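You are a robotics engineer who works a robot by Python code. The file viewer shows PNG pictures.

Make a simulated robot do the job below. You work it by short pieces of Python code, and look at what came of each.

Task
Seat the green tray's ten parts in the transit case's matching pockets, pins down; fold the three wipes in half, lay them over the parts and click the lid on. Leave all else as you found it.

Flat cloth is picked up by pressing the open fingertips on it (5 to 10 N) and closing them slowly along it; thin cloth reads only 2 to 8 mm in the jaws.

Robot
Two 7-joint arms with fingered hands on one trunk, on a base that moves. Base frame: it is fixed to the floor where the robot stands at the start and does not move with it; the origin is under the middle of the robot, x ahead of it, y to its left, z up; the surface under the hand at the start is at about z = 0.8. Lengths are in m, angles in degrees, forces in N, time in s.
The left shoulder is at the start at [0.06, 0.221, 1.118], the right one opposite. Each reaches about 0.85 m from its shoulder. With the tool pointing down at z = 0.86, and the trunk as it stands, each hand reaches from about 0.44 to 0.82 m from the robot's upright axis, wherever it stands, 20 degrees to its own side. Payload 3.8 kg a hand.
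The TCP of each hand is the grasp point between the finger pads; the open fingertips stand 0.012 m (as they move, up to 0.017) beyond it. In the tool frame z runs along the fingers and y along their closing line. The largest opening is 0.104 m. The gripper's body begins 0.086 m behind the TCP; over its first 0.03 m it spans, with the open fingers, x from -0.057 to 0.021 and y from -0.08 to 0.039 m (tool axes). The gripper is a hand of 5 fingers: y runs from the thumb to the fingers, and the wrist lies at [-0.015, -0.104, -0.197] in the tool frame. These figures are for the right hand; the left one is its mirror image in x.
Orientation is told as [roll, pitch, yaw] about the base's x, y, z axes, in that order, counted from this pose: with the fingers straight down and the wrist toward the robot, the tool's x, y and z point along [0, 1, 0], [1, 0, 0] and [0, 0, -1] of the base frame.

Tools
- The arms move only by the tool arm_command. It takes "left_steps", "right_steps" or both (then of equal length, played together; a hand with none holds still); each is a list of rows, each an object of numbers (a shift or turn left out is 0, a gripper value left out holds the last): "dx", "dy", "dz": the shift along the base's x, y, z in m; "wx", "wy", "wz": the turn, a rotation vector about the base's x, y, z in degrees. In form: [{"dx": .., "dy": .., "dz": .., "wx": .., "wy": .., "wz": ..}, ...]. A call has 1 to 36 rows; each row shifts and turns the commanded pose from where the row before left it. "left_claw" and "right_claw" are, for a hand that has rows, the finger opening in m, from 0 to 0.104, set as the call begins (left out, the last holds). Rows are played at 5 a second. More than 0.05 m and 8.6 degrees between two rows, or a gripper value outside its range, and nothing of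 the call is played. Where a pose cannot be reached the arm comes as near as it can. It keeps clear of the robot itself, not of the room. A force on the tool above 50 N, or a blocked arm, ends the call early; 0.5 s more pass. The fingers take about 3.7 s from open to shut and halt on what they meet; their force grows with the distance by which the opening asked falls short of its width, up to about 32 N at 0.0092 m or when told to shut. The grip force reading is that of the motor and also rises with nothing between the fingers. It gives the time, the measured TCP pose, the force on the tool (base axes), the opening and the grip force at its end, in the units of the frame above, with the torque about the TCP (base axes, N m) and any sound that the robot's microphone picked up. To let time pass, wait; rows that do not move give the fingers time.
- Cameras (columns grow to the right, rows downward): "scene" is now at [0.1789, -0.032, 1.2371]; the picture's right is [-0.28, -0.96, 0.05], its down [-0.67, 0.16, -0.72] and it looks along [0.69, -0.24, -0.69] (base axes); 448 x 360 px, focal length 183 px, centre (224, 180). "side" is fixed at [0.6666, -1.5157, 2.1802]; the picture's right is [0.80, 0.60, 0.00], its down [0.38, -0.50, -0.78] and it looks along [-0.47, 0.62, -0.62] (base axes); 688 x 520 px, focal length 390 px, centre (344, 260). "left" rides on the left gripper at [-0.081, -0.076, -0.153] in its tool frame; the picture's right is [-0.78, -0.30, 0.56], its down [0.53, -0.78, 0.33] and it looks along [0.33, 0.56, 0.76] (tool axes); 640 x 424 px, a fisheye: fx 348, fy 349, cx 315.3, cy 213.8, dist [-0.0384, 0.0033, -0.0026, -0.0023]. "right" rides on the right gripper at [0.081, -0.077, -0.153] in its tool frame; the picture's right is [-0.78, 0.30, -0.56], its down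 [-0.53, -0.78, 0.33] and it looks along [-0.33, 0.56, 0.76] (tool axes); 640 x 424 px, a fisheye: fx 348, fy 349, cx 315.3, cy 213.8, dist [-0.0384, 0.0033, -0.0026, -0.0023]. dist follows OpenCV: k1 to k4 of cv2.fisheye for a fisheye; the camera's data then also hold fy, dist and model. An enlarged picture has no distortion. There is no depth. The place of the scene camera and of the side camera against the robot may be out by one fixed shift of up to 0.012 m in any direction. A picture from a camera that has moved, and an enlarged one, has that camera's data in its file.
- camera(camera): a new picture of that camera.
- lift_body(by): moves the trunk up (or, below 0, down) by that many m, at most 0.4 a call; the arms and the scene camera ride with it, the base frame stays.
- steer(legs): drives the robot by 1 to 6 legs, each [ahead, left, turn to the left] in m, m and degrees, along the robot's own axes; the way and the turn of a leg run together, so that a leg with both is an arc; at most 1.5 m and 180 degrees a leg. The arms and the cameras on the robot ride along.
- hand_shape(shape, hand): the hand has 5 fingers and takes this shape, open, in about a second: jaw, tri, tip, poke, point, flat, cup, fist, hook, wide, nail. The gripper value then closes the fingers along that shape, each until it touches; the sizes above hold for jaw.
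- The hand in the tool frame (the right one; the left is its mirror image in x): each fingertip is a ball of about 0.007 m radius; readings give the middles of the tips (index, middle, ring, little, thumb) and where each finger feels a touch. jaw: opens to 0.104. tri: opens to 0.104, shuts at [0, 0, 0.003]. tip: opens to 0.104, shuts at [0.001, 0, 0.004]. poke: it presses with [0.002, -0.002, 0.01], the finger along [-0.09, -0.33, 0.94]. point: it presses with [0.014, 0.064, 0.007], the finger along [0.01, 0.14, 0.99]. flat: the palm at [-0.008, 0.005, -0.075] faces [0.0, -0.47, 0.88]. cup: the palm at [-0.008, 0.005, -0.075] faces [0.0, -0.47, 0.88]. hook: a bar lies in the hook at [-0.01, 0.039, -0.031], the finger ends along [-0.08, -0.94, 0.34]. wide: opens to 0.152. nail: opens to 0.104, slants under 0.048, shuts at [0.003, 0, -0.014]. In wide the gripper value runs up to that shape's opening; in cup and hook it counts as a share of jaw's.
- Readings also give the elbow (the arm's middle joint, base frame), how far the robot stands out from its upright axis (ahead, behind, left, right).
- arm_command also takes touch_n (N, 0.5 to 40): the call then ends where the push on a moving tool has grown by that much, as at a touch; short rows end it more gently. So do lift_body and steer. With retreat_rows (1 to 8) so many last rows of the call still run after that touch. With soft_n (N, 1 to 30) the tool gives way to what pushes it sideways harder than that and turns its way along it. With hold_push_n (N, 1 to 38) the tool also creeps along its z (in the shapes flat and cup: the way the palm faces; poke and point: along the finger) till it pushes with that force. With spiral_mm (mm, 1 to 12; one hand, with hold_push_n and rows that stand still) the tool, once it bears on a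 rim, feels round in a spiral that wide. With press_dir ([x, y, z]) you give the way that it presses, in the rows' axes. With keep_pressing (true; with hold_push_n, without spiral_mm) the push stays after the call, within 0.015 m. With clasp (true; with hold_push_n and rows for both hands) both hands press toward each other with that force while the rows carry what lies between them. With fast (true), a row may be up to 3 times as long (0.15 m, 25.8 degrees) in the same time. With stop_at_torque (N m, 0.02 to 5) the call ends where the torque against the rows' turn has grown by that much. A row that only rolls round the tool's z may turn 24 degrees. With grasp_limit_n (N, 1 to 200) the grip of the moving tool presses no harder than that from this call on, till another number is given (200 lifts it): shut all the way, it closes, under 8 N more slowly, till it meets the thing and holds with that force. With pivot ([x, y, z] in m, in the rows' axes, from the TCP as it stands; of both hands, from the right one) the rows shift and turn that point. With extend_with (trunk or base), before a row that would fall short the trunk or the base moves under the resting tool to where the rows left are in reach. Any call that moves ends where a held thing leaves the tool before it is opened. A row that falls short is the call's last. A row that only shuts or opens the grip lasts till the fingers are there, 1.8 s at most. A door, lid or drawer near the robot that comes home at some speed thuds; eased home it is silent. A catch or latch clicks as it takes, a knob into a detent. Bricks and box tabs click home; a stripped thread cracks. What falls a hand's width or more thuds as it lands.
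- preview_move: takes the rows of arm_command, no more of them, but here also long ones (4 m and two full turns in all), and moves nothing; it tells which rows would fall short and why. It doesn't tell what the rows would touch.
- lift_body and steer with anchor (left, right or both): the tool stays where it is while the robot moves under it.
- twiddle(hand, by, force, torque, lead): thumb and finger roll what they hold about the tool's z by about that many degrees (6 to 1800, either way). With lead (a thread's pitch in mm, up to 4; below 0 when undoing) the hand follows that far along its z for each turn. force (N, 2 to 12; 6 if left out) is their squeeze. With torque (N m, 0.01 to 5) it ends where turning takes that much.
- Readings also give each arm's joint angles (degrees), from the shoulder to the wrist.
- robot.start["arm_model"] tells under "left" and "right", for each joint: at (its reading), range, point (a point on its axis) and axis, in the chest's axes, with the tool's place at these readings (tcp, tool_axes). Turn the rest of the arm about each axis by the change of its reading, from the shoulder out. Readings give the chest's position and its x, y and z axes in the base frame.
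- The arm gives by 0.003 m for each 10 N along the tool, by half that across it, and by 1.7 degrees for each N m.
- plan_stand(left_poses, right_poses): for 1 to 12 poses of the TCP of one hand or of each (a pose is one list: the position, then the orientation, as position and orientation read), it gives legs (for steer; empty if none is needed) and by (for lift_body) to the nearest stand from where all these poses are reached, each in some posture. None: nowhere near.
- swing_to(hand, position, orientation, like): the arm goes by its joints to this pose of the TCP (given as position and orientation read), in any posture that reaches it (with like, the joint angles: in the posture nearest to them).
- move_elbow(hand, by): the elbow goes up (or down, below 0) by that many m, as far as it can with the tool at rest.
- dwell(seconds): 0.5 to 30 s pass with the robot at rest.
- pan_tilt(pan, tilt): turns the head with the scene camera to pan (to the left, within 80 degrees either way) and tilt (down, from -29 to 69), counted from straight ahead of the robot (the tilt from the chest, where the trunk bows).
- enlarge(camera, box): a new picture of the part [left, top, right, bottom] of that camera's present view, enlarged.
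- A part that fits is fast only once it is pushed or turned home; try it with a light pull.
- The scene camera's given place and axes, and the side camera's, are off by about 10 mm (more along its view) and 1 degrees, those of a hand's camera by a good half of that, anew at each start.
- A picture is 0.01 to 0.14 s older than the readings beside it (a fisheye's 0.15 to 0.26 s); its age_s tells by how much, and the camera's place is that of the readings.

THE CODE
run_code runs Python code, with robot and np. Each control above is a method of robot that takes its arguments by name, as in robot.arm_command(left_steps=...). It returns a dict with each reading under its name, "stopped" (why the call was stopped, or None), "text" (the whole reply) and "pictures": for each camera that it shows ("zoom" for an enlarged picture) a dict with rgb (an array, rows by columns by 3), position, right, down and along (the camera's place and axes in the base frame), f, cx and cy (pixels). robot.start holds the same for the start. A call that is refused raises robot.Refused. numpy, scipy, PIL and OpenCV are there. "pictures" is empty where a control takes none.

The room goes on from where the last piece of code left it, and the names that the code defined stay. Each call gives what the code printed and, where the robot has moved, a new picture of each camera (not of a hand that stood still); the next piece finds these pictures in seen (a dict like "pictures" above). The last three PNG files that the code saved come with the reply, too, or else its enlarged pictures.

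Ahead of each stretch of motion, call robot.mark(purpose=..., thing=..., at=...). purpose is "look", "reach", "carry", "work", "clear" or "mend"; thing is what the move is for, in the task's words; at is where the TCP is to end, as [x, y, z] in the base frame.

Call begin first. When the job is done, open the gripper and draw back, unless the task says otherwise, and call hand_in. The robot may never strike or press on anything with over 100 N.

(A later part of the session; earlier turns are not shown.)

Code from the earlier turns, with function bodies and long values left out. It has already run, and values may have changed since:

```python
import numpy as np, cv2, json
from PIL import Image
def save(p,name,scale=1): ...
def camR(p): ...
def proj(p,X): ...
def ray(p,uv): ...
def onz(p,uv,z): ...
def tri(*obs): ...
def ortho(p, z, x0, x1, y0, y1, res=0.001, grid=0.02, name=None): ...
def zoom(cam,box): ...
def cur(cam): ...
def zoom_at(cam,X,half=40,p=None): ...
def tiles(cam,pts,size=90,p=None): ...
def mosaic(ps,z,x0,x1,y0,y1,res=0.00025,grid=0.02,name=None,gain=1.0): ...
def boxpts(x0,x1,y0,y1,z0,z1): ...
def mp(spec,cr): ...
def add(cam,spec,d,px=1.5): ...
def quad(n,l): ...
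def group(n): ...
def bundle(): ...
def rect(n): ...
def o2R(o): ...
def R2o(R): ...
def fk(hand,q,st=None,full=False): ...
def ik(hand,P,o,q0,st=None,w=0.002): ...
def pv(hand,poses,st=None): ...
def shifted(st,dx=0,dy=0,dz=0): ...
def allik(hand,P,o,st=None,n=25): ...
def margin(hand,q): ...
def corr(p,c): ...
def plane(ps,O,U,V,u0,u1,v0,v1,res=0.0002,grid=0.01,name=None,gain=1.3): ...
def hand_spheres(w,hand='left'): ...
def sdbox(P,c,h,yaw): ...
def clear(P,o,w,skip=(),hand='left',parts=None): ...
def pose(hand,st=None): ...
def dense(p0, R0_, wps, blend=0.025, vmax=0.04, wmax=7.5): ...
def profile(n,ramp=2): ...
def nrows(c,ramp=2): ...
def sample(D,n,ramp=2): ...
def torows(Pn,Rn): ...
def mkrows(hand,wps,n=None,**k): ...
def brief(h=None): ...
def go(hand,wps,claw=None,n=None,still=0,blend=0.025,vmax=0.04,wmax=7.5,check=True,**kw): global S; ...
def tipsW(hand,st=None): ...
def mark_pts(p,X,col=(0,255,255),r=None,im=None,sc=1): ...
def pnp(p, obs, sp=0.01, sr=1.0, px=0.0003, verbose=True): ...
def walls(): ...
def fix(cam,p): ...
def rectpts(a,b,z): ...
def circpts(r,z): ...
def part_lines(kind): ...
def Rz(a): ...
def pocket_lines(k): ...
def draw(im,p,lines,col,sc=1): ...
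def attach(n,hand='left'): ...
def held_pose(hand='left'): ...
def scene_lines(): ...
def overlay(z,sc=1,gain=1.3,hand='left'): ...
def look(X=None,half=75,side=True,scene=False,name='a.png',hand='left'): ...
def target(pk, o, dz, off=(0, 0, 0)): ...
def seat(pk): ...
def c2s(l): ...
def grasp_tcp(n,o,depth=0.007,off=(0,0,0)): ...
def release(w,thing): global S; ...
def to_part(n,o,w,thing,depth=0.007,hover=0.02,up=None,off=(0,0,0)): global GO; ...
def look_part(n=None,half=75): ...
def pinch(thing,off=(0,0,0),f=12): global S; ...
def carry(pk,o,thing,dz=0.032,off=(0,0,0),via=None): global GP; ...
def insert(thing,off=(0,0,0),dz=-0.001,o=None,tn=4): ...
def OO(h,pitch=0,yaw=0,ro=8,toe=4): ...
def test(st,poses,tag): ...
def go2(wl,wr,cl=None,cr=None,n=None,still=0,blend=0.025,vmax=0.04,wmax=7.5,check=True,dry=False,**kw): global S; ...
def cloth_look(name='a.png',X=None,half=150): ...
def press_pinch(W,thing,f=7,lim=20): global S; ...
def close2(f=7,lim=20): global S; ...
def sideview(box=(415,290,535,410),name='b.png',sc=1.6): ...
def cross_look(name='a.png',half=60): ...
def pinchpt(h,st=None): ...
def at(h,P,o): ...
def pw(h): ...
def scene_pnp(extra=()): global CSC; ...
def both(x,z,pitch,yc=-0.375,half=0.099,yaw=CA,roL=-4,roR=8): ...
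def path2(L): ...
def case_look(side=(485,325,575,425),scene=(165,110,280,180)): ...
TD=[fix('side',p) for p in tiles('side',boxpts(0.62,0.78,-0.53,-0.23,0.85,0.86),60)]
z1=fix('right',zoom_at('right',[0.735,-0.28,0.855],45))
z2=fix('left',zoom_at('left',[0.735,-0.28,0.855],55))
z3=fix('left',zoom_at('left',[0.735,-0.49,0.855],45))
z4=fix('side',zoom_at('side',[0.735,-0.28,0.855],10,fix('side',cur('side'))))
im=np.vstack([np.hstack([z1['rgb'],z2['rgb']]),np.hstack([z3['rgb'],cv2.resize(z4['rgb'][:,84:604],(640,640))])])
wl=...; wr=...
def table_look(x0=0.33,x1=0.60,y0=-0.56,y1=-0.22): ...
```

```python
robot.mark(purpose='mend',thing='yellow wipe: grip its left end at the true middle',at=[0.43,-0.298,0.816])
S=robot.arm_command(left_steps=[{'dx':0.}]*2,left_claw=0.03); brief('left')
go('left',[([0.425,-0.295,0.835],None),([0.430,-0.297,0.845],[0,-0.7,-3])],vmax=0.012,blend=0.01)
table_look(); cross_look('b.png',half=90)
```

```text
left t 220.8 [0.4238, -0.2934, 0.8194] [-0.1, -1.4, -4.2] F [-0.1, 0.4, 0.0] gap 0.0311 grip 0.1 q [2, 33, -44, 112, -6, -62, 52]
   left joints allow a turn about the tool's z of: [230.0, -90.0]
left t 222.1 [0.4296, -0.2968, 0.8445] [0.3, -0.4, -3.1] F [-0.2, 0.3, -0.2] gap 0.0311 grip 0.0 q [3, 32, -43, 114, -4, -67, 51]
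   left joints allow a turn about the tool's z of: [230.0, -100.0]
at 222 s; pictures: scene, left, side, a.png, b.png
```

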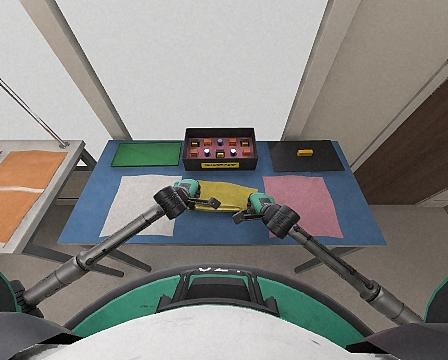

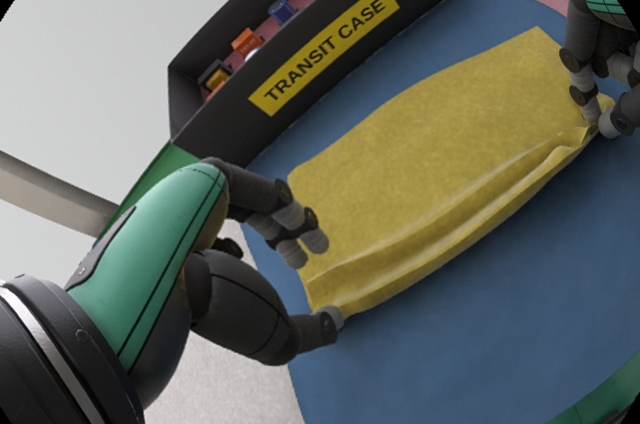

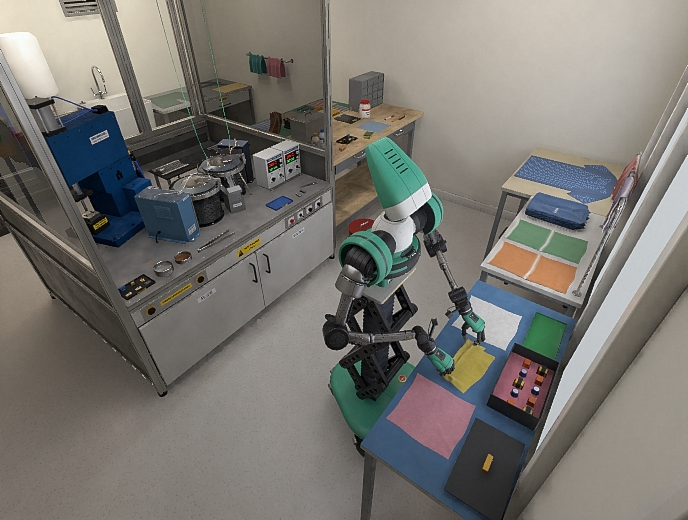

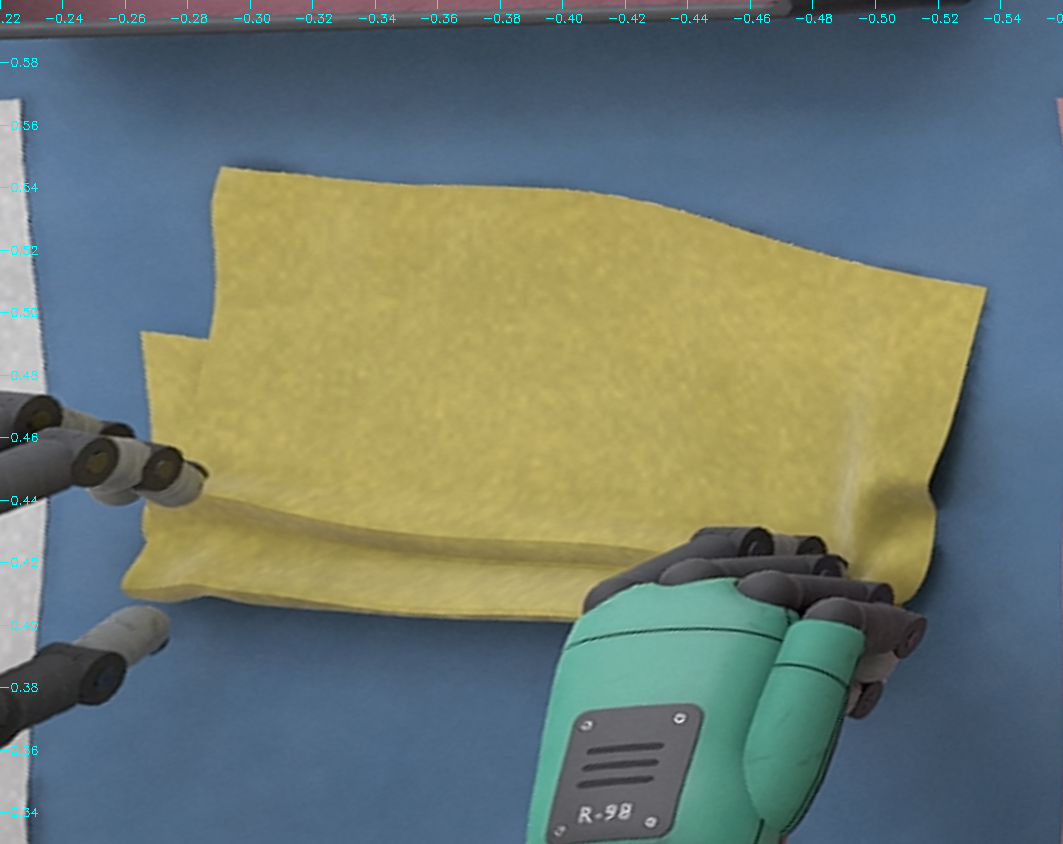

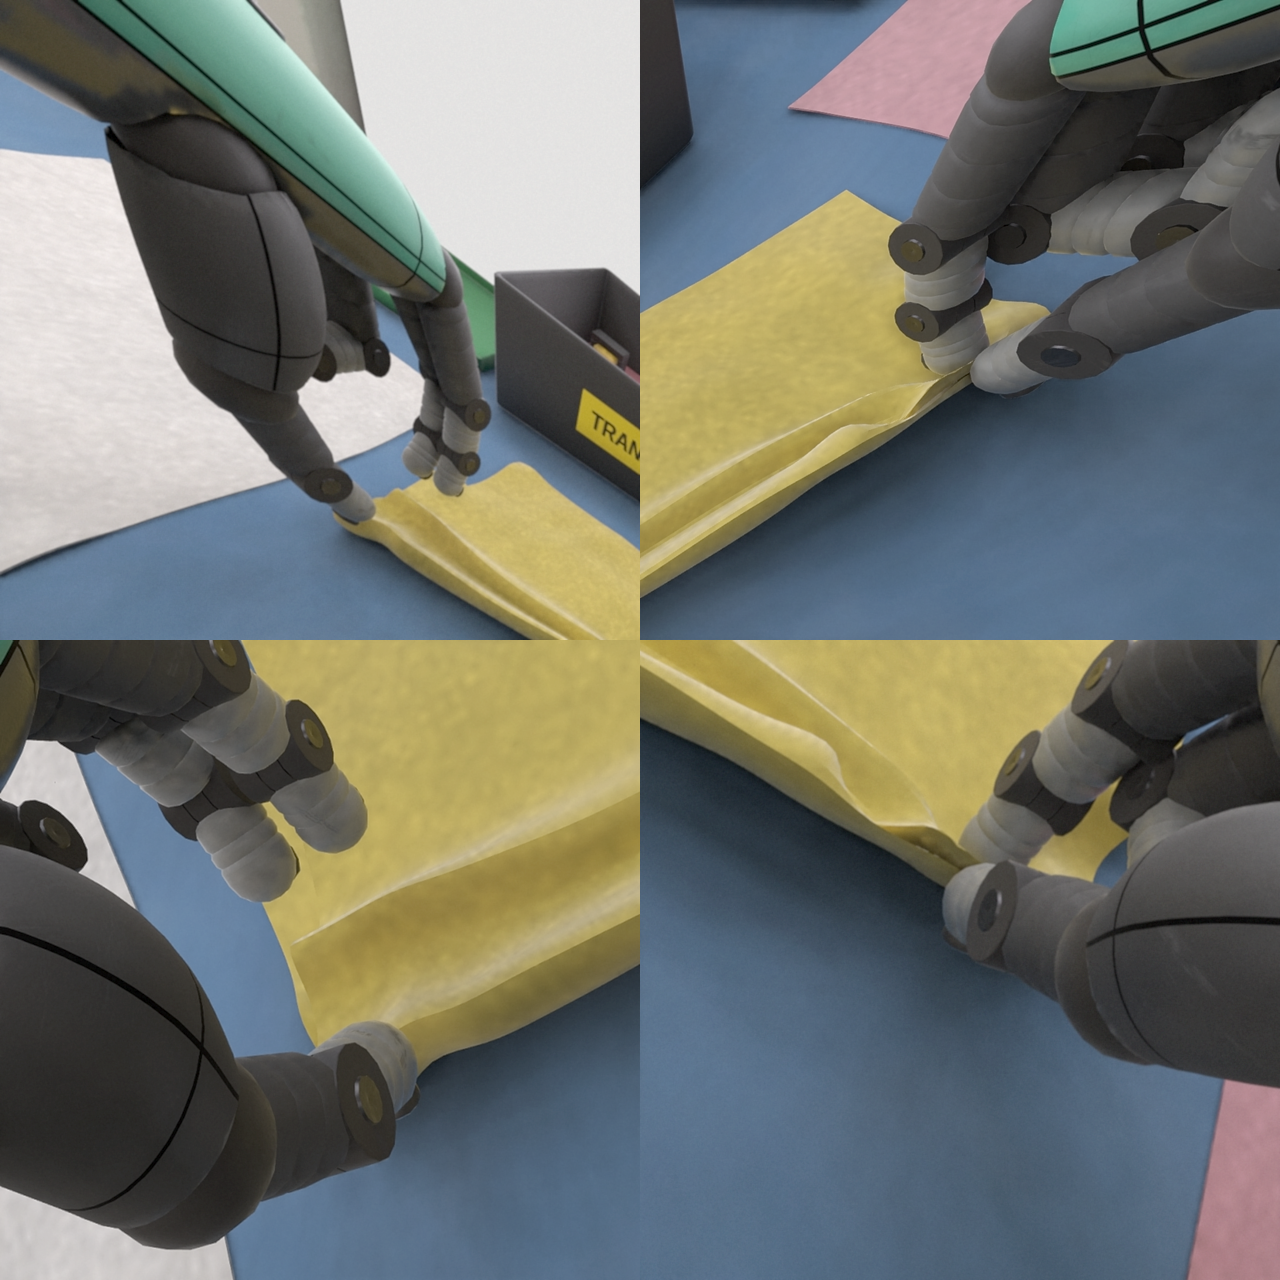

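```python
go('left',[([0.434,-0.299,0.836],[0,-1.6,-7])],claw=0.06,vmax=0.012,n=5)
rows=mkrows('left',[([0.434,-0.299,0.820],[0,-1.6,-7])],vmax=0.010)[0]+[{'dx':0.}]*3
S=robot.arm_command(left_steps=rows,hold_push_n=6,press_dir=[0,0,-1]); brief('left'); print(S['left_ft_torque'],S['left_fingertips'],S.get('left_mean force'))
table_look(); cross_look('b.png',half=90)
```

```text
left t 223.3 [0.4344, -0.2994, 0.8366] [-0.1, -1.5, -6.8] F [-0.2, 0.3, 0.0] gap 0.058 grip 0.0 q [4, 33, -44, 113, -2, -63, 49]
   left joints allow a turn about the tool's z of: [230.0, -100.0]
left t 225.2 [0.4334, -0.2997, 0.8154] [-0.2, -1.7, -7.3] F [-0.4, 0.2, 6.2] gap 0.0608 grip 0.0 q [3, 33, -45, 109, -4, -59, 49]
   left_touch: [-, -, -, -, [-0.0035, -0.0431, 0.0124]]
   left joints allow a turn about the tool's z of: [230.0, -100.0]
[-0.05, 0.19, 0.01] [[-0.0086, 0.0372, 0.0037], [0.009, 0.037, 0.0033], [0.0247, -0.0079, -0.0554], [0.0373, -0.0079, -0.0623], [0.0001, -0.0387, 0.0029]] [-0.11, 0.55, 8.38]
at 225 s; pictures: scene, left, side, a.png, b.png
```

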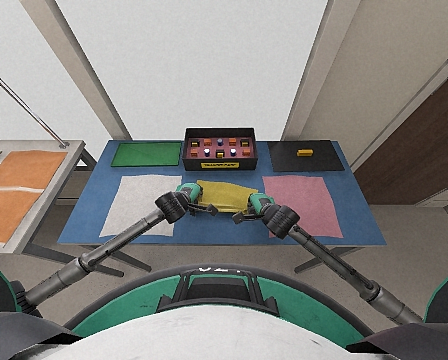

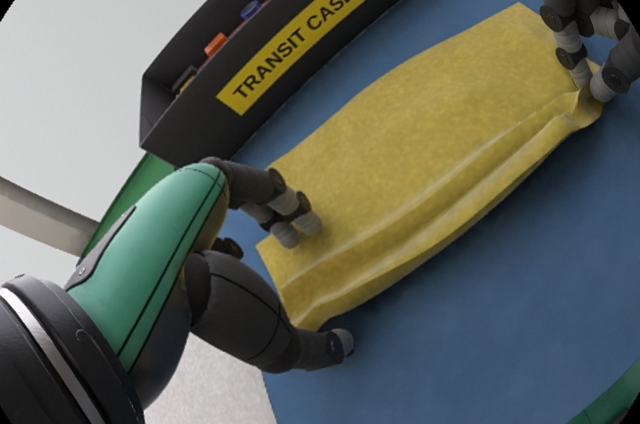

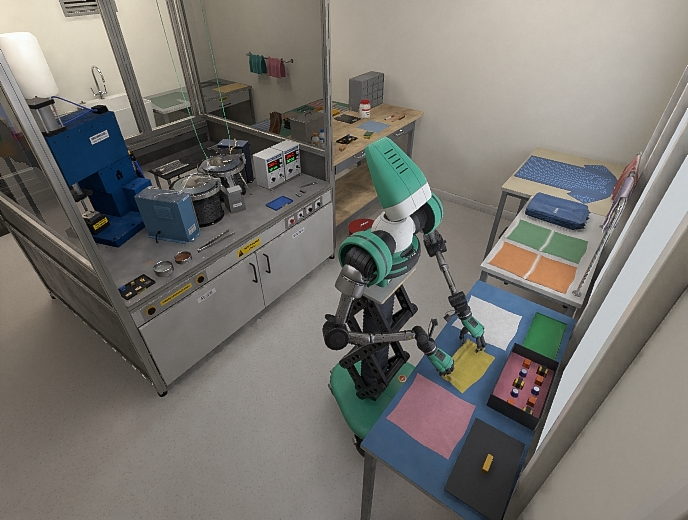

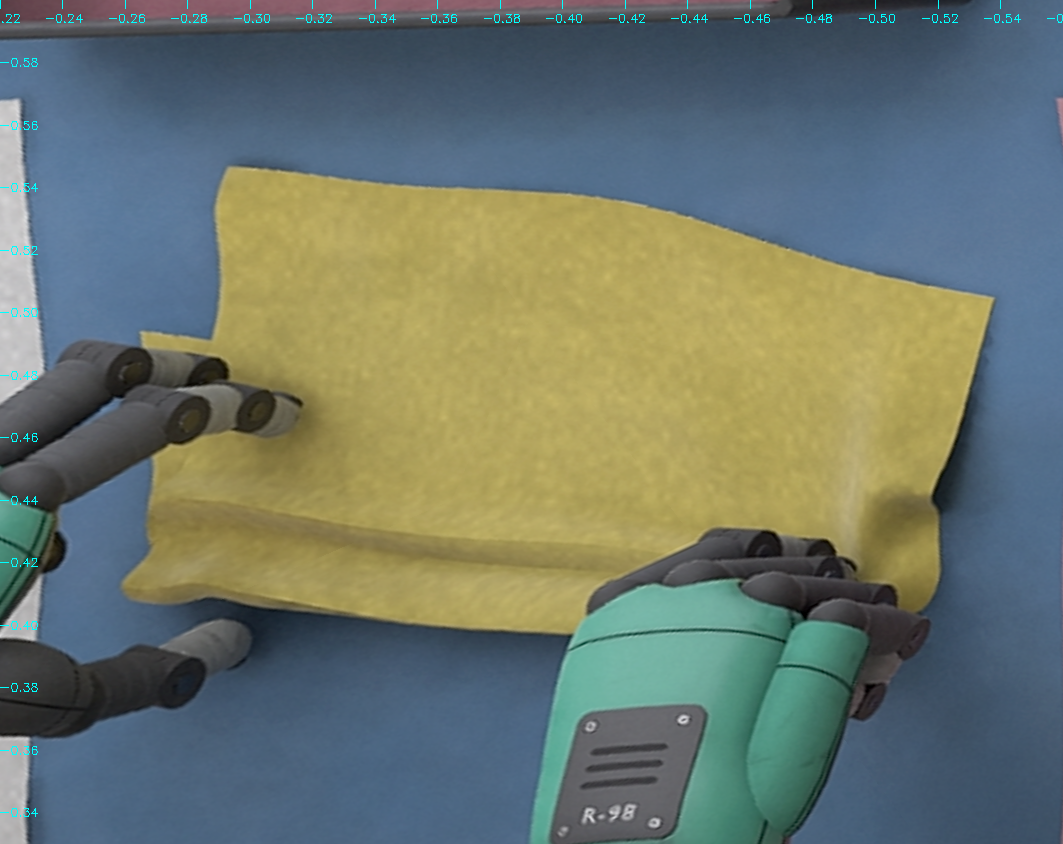

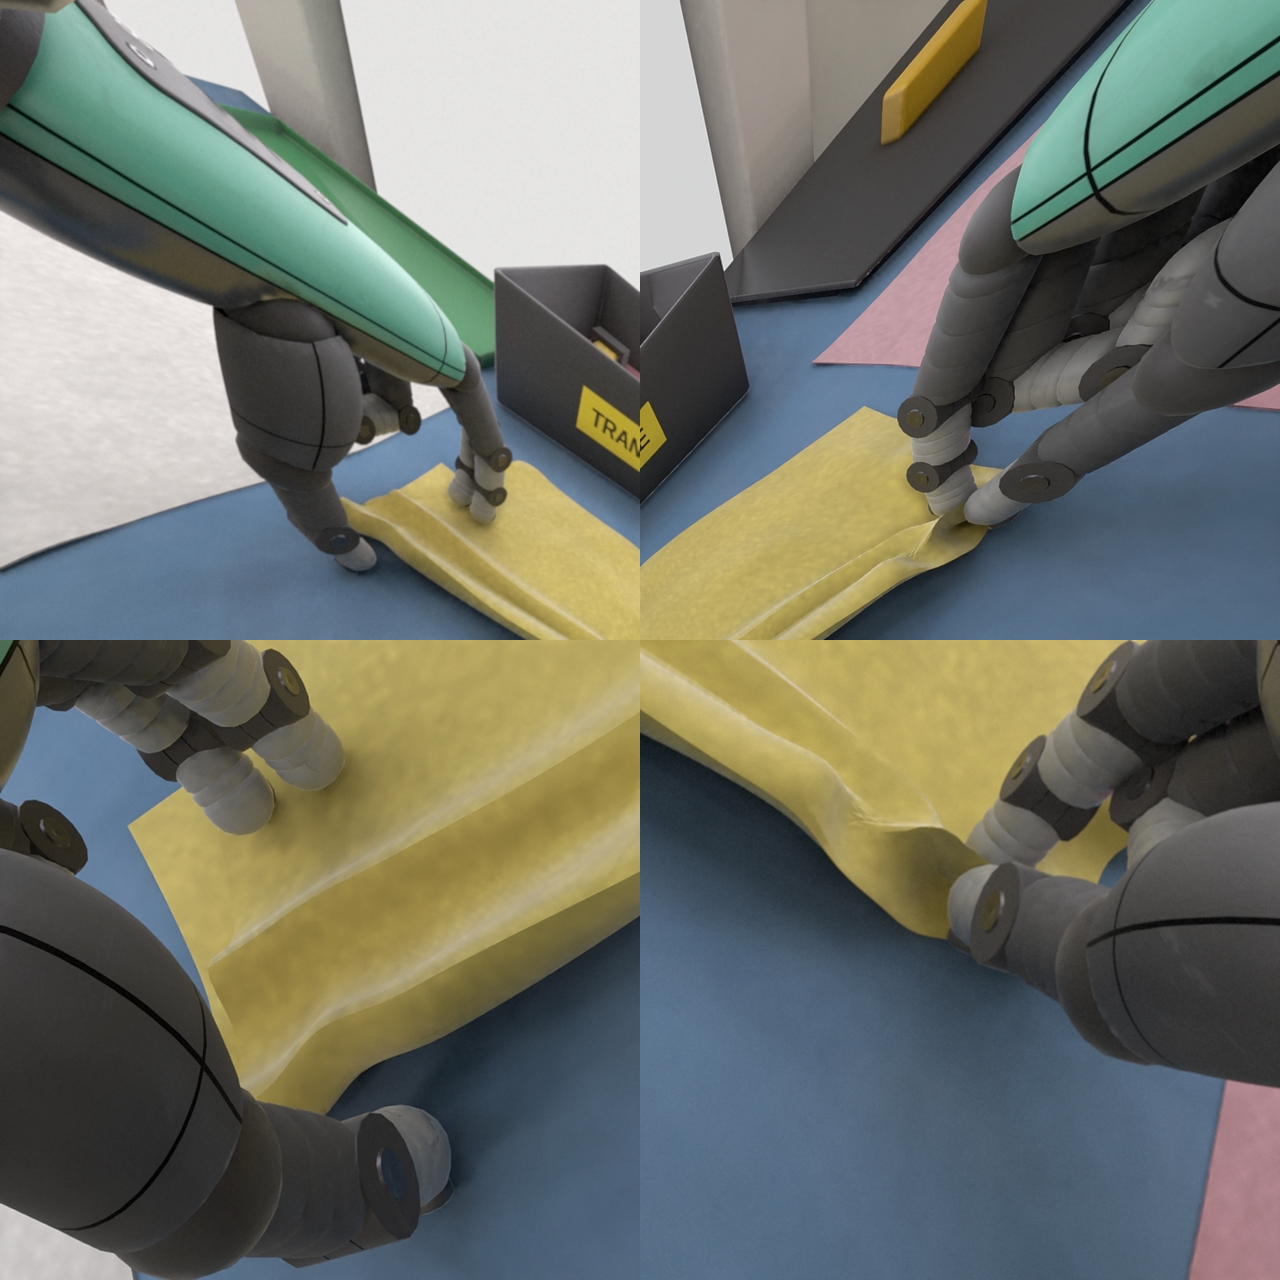

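```python
brief(); print(S['right_fingertips'],S['right_ft_torque'])
a=zoom_at('right',pw('right'),55); b=zoom_at('left',pw('right'),40); c=zoom_at('scene',pw('right'),22,fix('scene',cur('scene')))
im=np.hstack([a['rgb'],b['rgb']]); Image.fromarray((255*(im/255.)**(1/1.3)).astype(np.uint8)).save('a.png'); save(c,'b.png',2.2)
```

```text
left t 225.2 [0.4334, -0.2997, 0.8154] [-0.2, -1.7, -7.3] F [-0.4, 0.2, 6.2] gap 0.0608 grip 0.0 q [3, 33, -45, 109, -4, -59, 49]
right t 225.2 [0.4005, -0.4926, 0.8176] [8.0, -1.1, 2.9] F [0.3, 0.1, 0.2] gap 0.0112 grip 20.1 q [-6, 33, -40, 114, -3, -55, 53]
   left_touch: [-, -, -, -, [-0.0035, -0.0431, 0.0124]]
   left joints allow a turn about the tool's z of: [230.0, -100.0]
[[0.0007, 0.019, 0.0035], [-0.009, -0.0021, -0.0578], [-0.0257, -0.0028, -0.0649], [-0.0366, -0.0049, -0.0693], [0.0016, 0.0069, -0.0001]] [-0.01, 0.07, 0.0]
at 225 s; pictures: a.png, b.png
```

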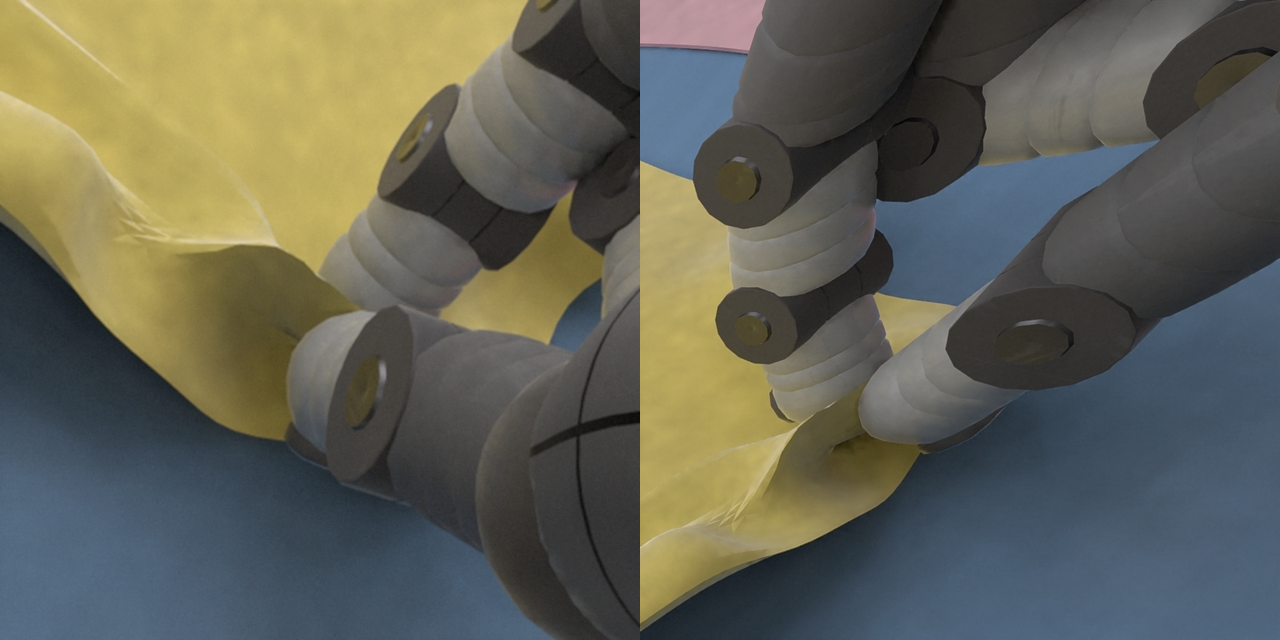

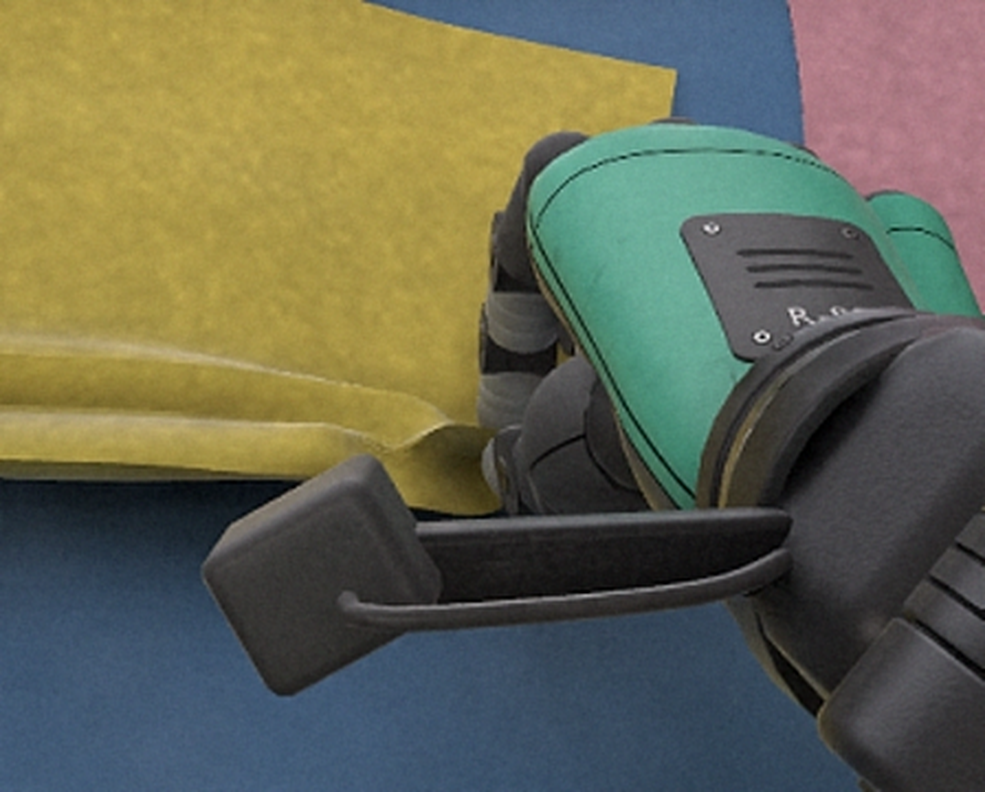

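```python
S=robot.arm_command(left_steps=[{'wy':0.8}]+[{'dx':0.}]*9,left_claw=0.0,hold_push_n=6,press_dir=[0,0,-1],grasp_limit_n=24); brief(); print(S['left_ft_torque'],S['left_fingertips'],S.get('left_mean force'))
table_look(); cross_look('b.png',half=90)
```

```text
left t 227.7 [0.4325, -0.3002, 0.8158] [0.0, -0.8, -7.4] F [-3.8, 1.1, 9.9] gap 0.0 grip 0.1 q [4, 32, -45, 109, -3, -60, 48]
right t 227.7 [0.4001, -0.4927, 0.8179] [8.0, -1.1, 2.9] F [0.2, 0.1, 0.1] gap 0.0112 grip 20.1 q [-6, 33, -40, 114, -3, -55, 53]
   left_touch: [-, -, -, -, [-0.0025, -0.0231, 0.0131]]
   left joints allow a turn about the tool's z of: [230.0, -100.0]
[-0.1, 0.21, -0.04] [[-0.0093, -0.0005, 0.0026], [0.0089, 0.0035, 0.0038], [0.0247, -0.0079, -0.0554], [0.0373, -0.0079, -0.0623], [0.0008, -0.0189, 0.004]] [-0.64, 0.47, 5.69]
at 229 s; pictures: scene, left, side, a.png, b.png
```

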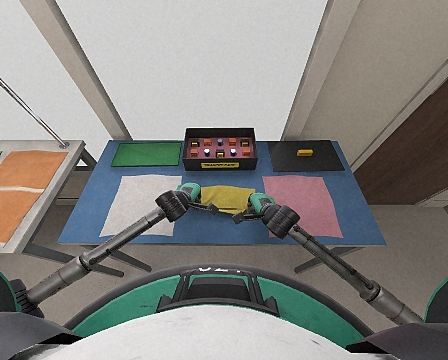

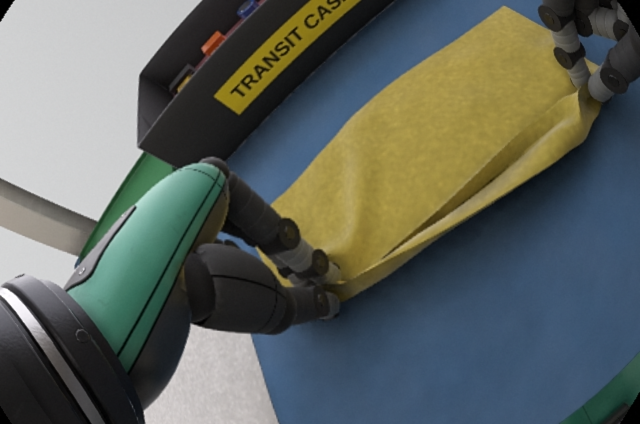

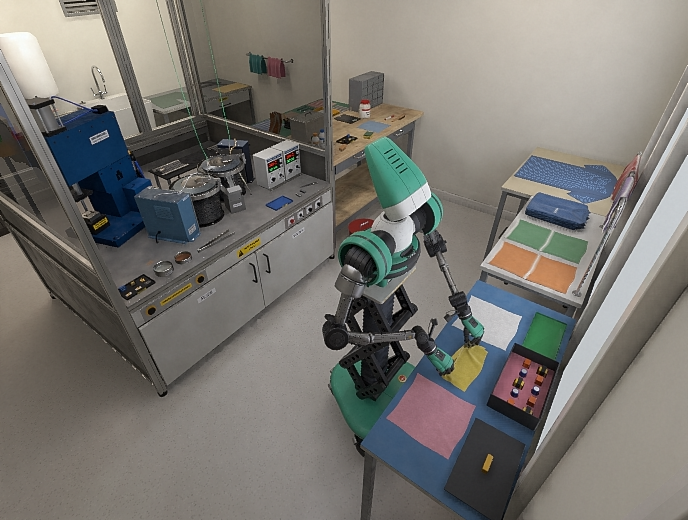

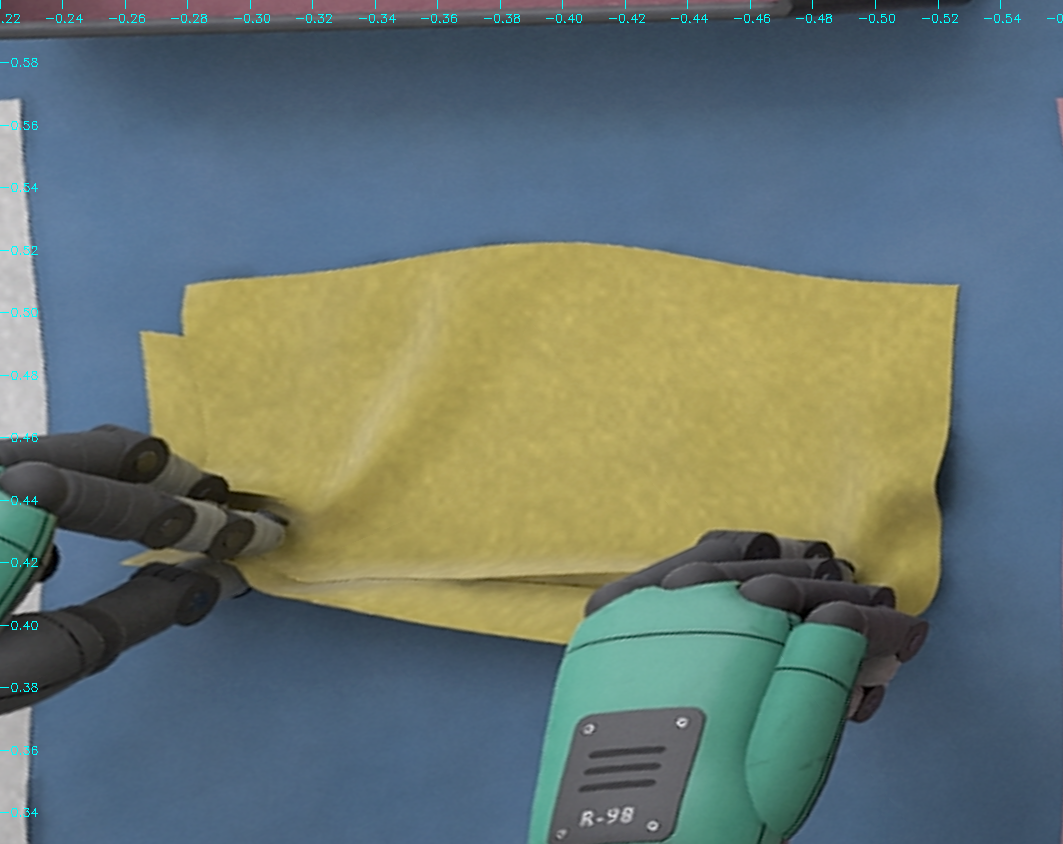

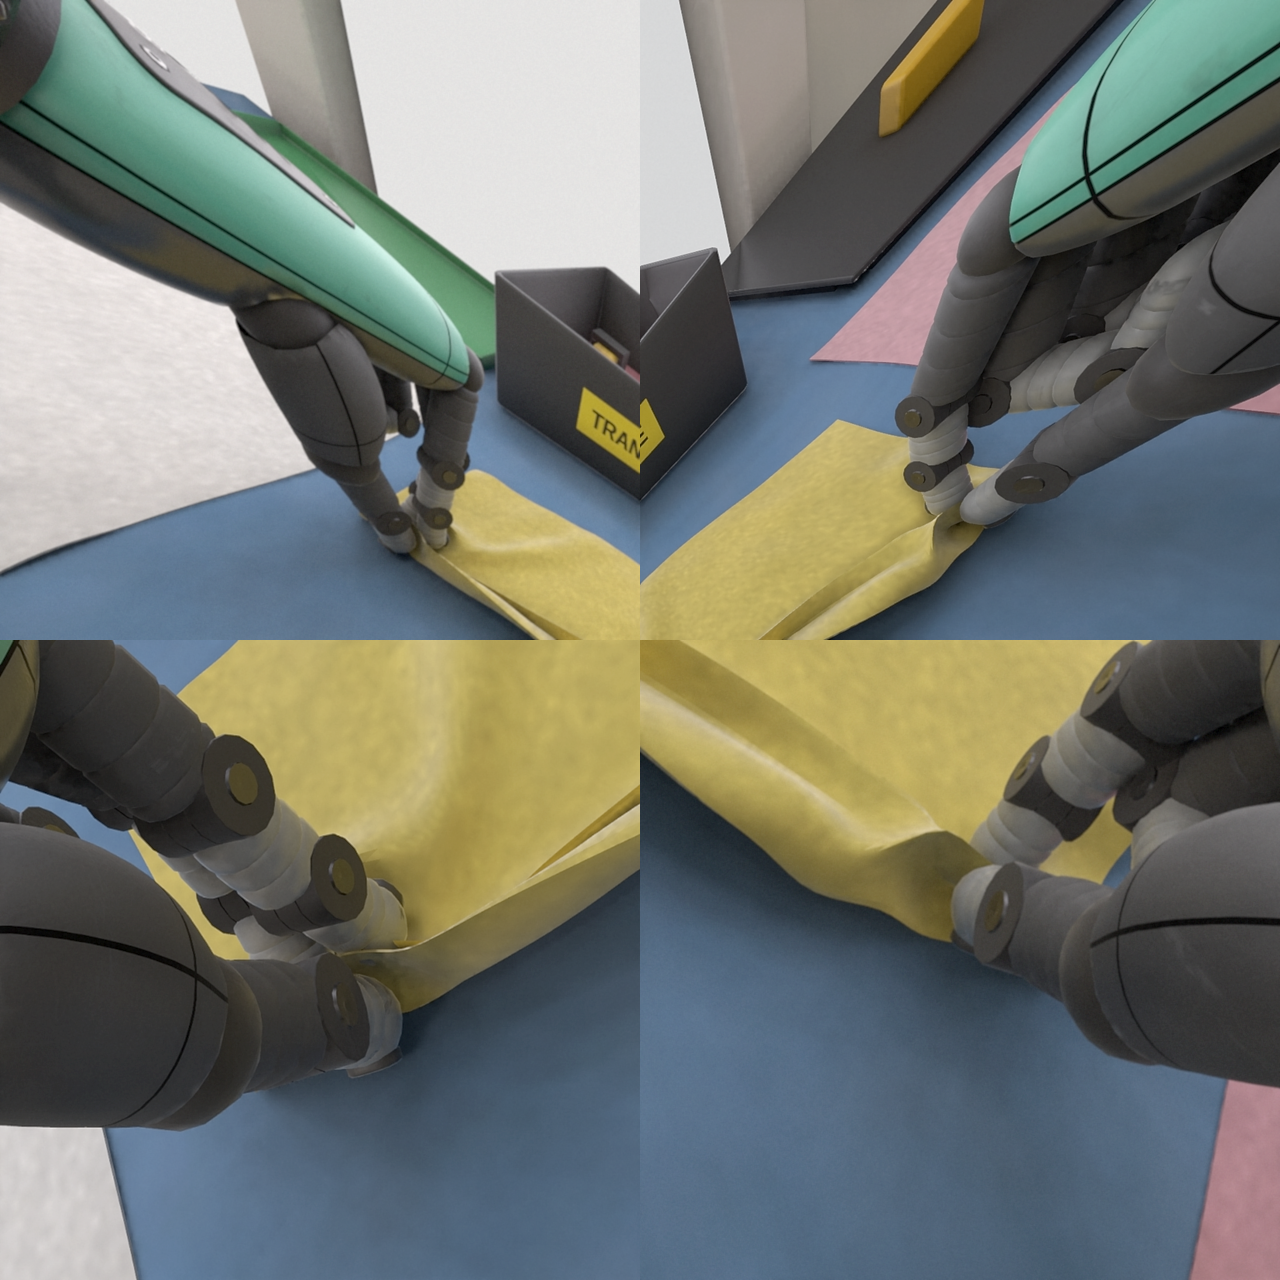

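```python
S=robot.arm_command(left_steps=[{'dz':0.002},{'dz':0.002},{'dx':0.},{'dx':0.}],left_claw=0.0,grasp_limit_n=24); brief('left'); print(S['left_ft_torque'],S['left_fingertips'])
a=zoom_at('left',pose('left')[0],55); b=zoom_at('right',pose('left')[0],40)
im=np.hstack([a['rgb'],b['rgb']]); Image.fromarray((255*(im/255.)**(1/1.3)).astype(np.uint8)).save('a.png')
```

```text
left t 229.8 [0.4329, -0.3, 0.8174] [-0.2, -0.7, -7.4] F [-1.7, -0.7, 3.5] gap 0.0 grip 23.4 q [4, 32, -44, 109, -2, -60, 48]
   left joints allow a turn about the tool's z of: [230.0, -100.0]
[-0.11, 0.02, -0.01] [[-0.0083, 0.0002, 0.003], [0.0089, -0.0014, 0.0038], [0.0251, -0.0047, -0.0654], [0.0363, -0.0048, -0.0703], [0.0011, -0.0109, 0.0048]]
at 230 s; pictures: scene, side, a.png
```

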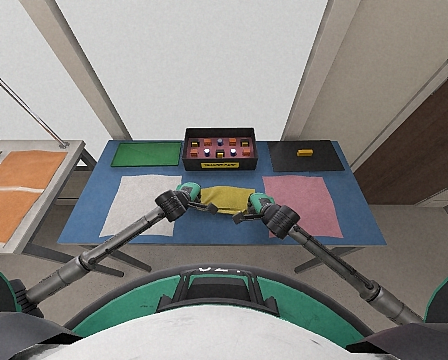

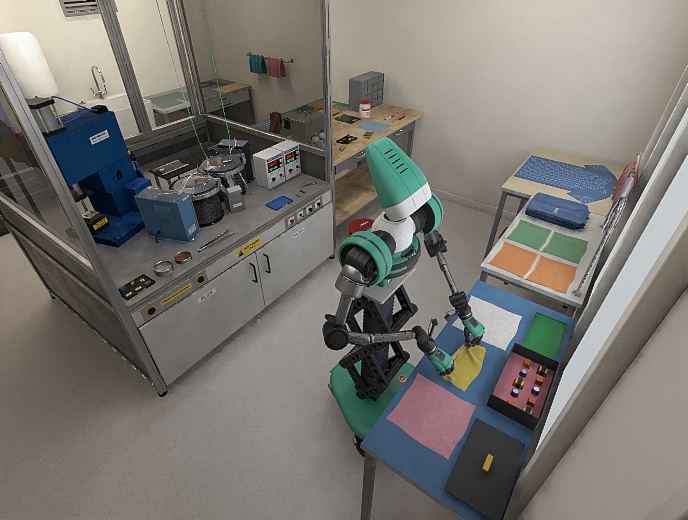

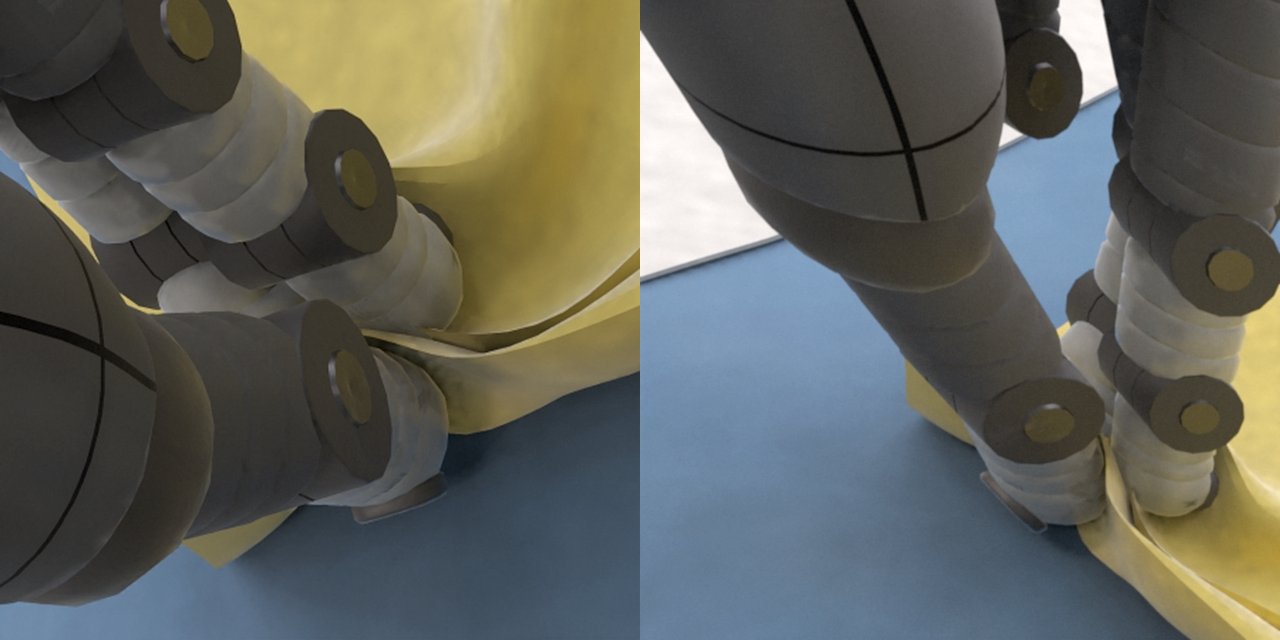

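```python
robot.mark(purpose='mend',thing='yellow wipe: grip both ridges at its right end',at=[0.412,-0.495,0.816])
S=robot.arm_command(right_steps=[{'dx':0.}]*2,right_claw=0.028); brief('right')
go('right',[([0.402,-0.4927,0.838],None),([0.410,-0.496,0.852],[0,-1.0,3])],vmax=0.012,blend=0.01)
S=robot.hand_shape(shape='tri',hand='right')
T=[fix('right',p) for p in tiles('right',boxpts(0.38,0.52,-0.54,-0.40,0.8,0.81),170)]
mosaic(T,0.806,0.36,0.54,-0.56,-0.36,0.0002,0.02,'a.png',gain=1.2)
b=zoom_at('left',[0.41,-0.49,0.81],55); c=zoom_at('right',[0.41,-0.49,0.81],70)
im=np.hstack([b['rgb'],c['rgb']]); Image.fromarray((255*(im/255.)**(1/1.3)).astype(np.uint8)).save('b.png')
zd=fix('side',zoom_at('side',[0.44,-0.49,0.81],20,fix('side',cur('side')))); mosaic([zd],0.806,0.36,0.54,-0.58,-0.40,0.00025,0.02,'c.png',gain=1.2);
```

```text
right t 231.3 [0.4004, -0.4928, 0.818] [8.0, -1.1, 2.9] F [0.2, 0.2, 0.2] gap 0.0274 grip 0.1 q [-6, 33, -39, 114, -3, -55, 53]
   right joints allow a turn about the tool's z of: [70.0, -240.0]
right t 232.9 [0.4105, -0.4962, 0.8529] [0.2, -1.1, 2.9] F [0.2, 0.1, 0.0] gap 0.0274 grip 0.0 q [-2, 31, -41, 119, -7, -68, 50]
   right joints allow a turn about the tool's z of: [70.0, -240.0]
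at 244 s; pictures: scene, right, side, a.png, b.png, c.png
```

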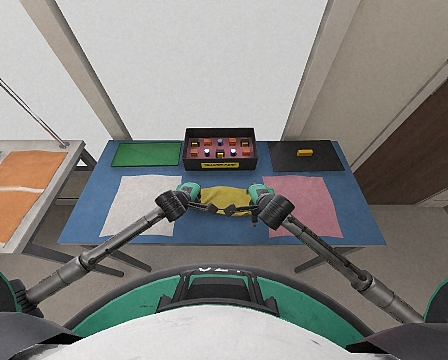

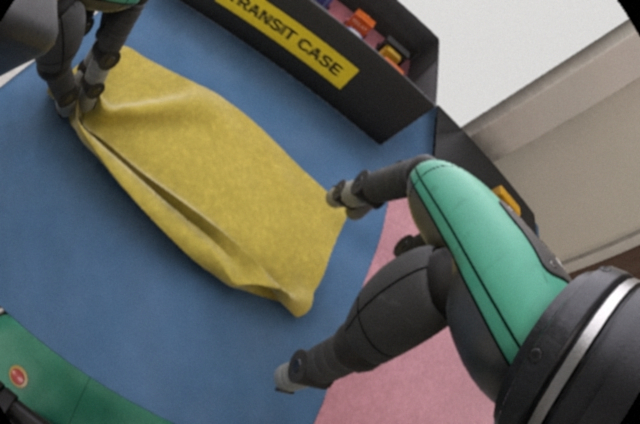

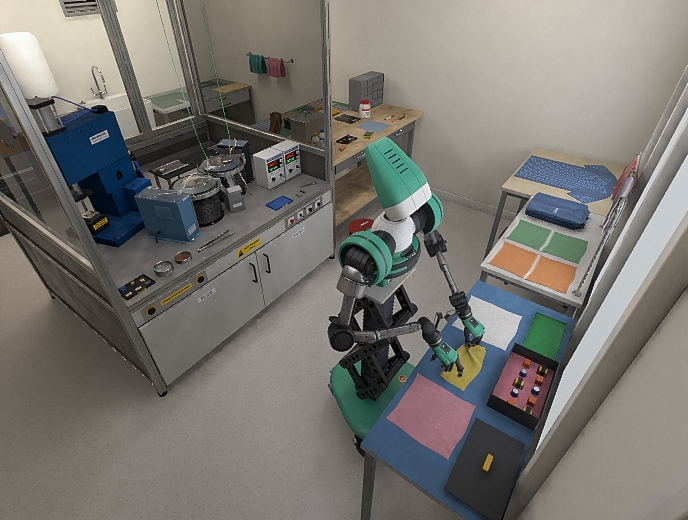

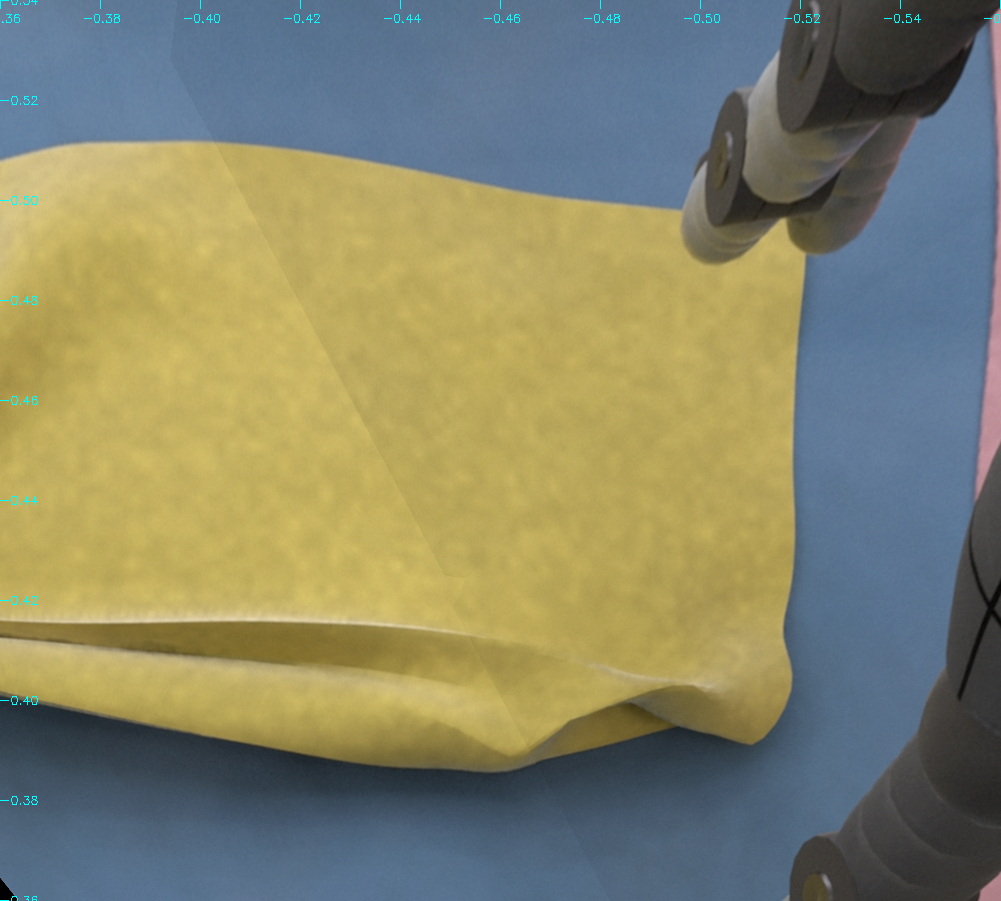

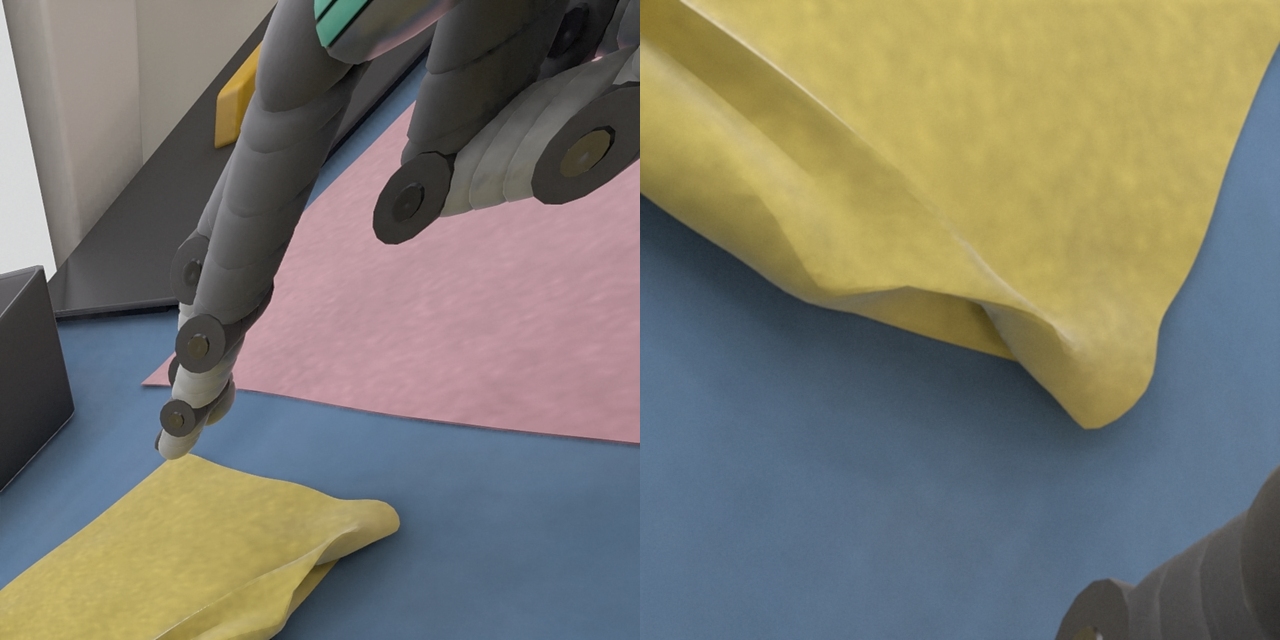

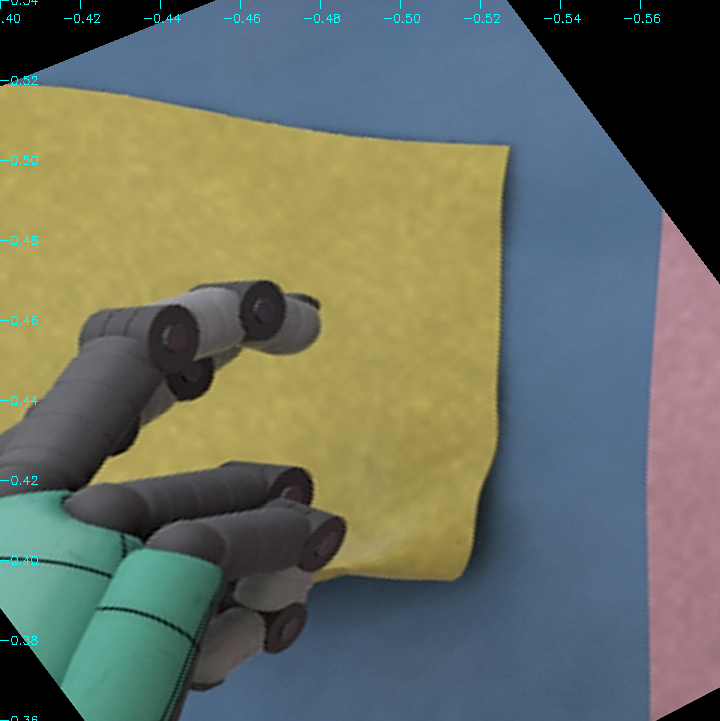

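```python
table_look(0.33,0.60,-0.58,-0.22)
cross_look('b.png',70)
save(cur('scene'),'c.png',2.5)
```

```text
at 257 s; pictures: a.png, b.png, c.png
```

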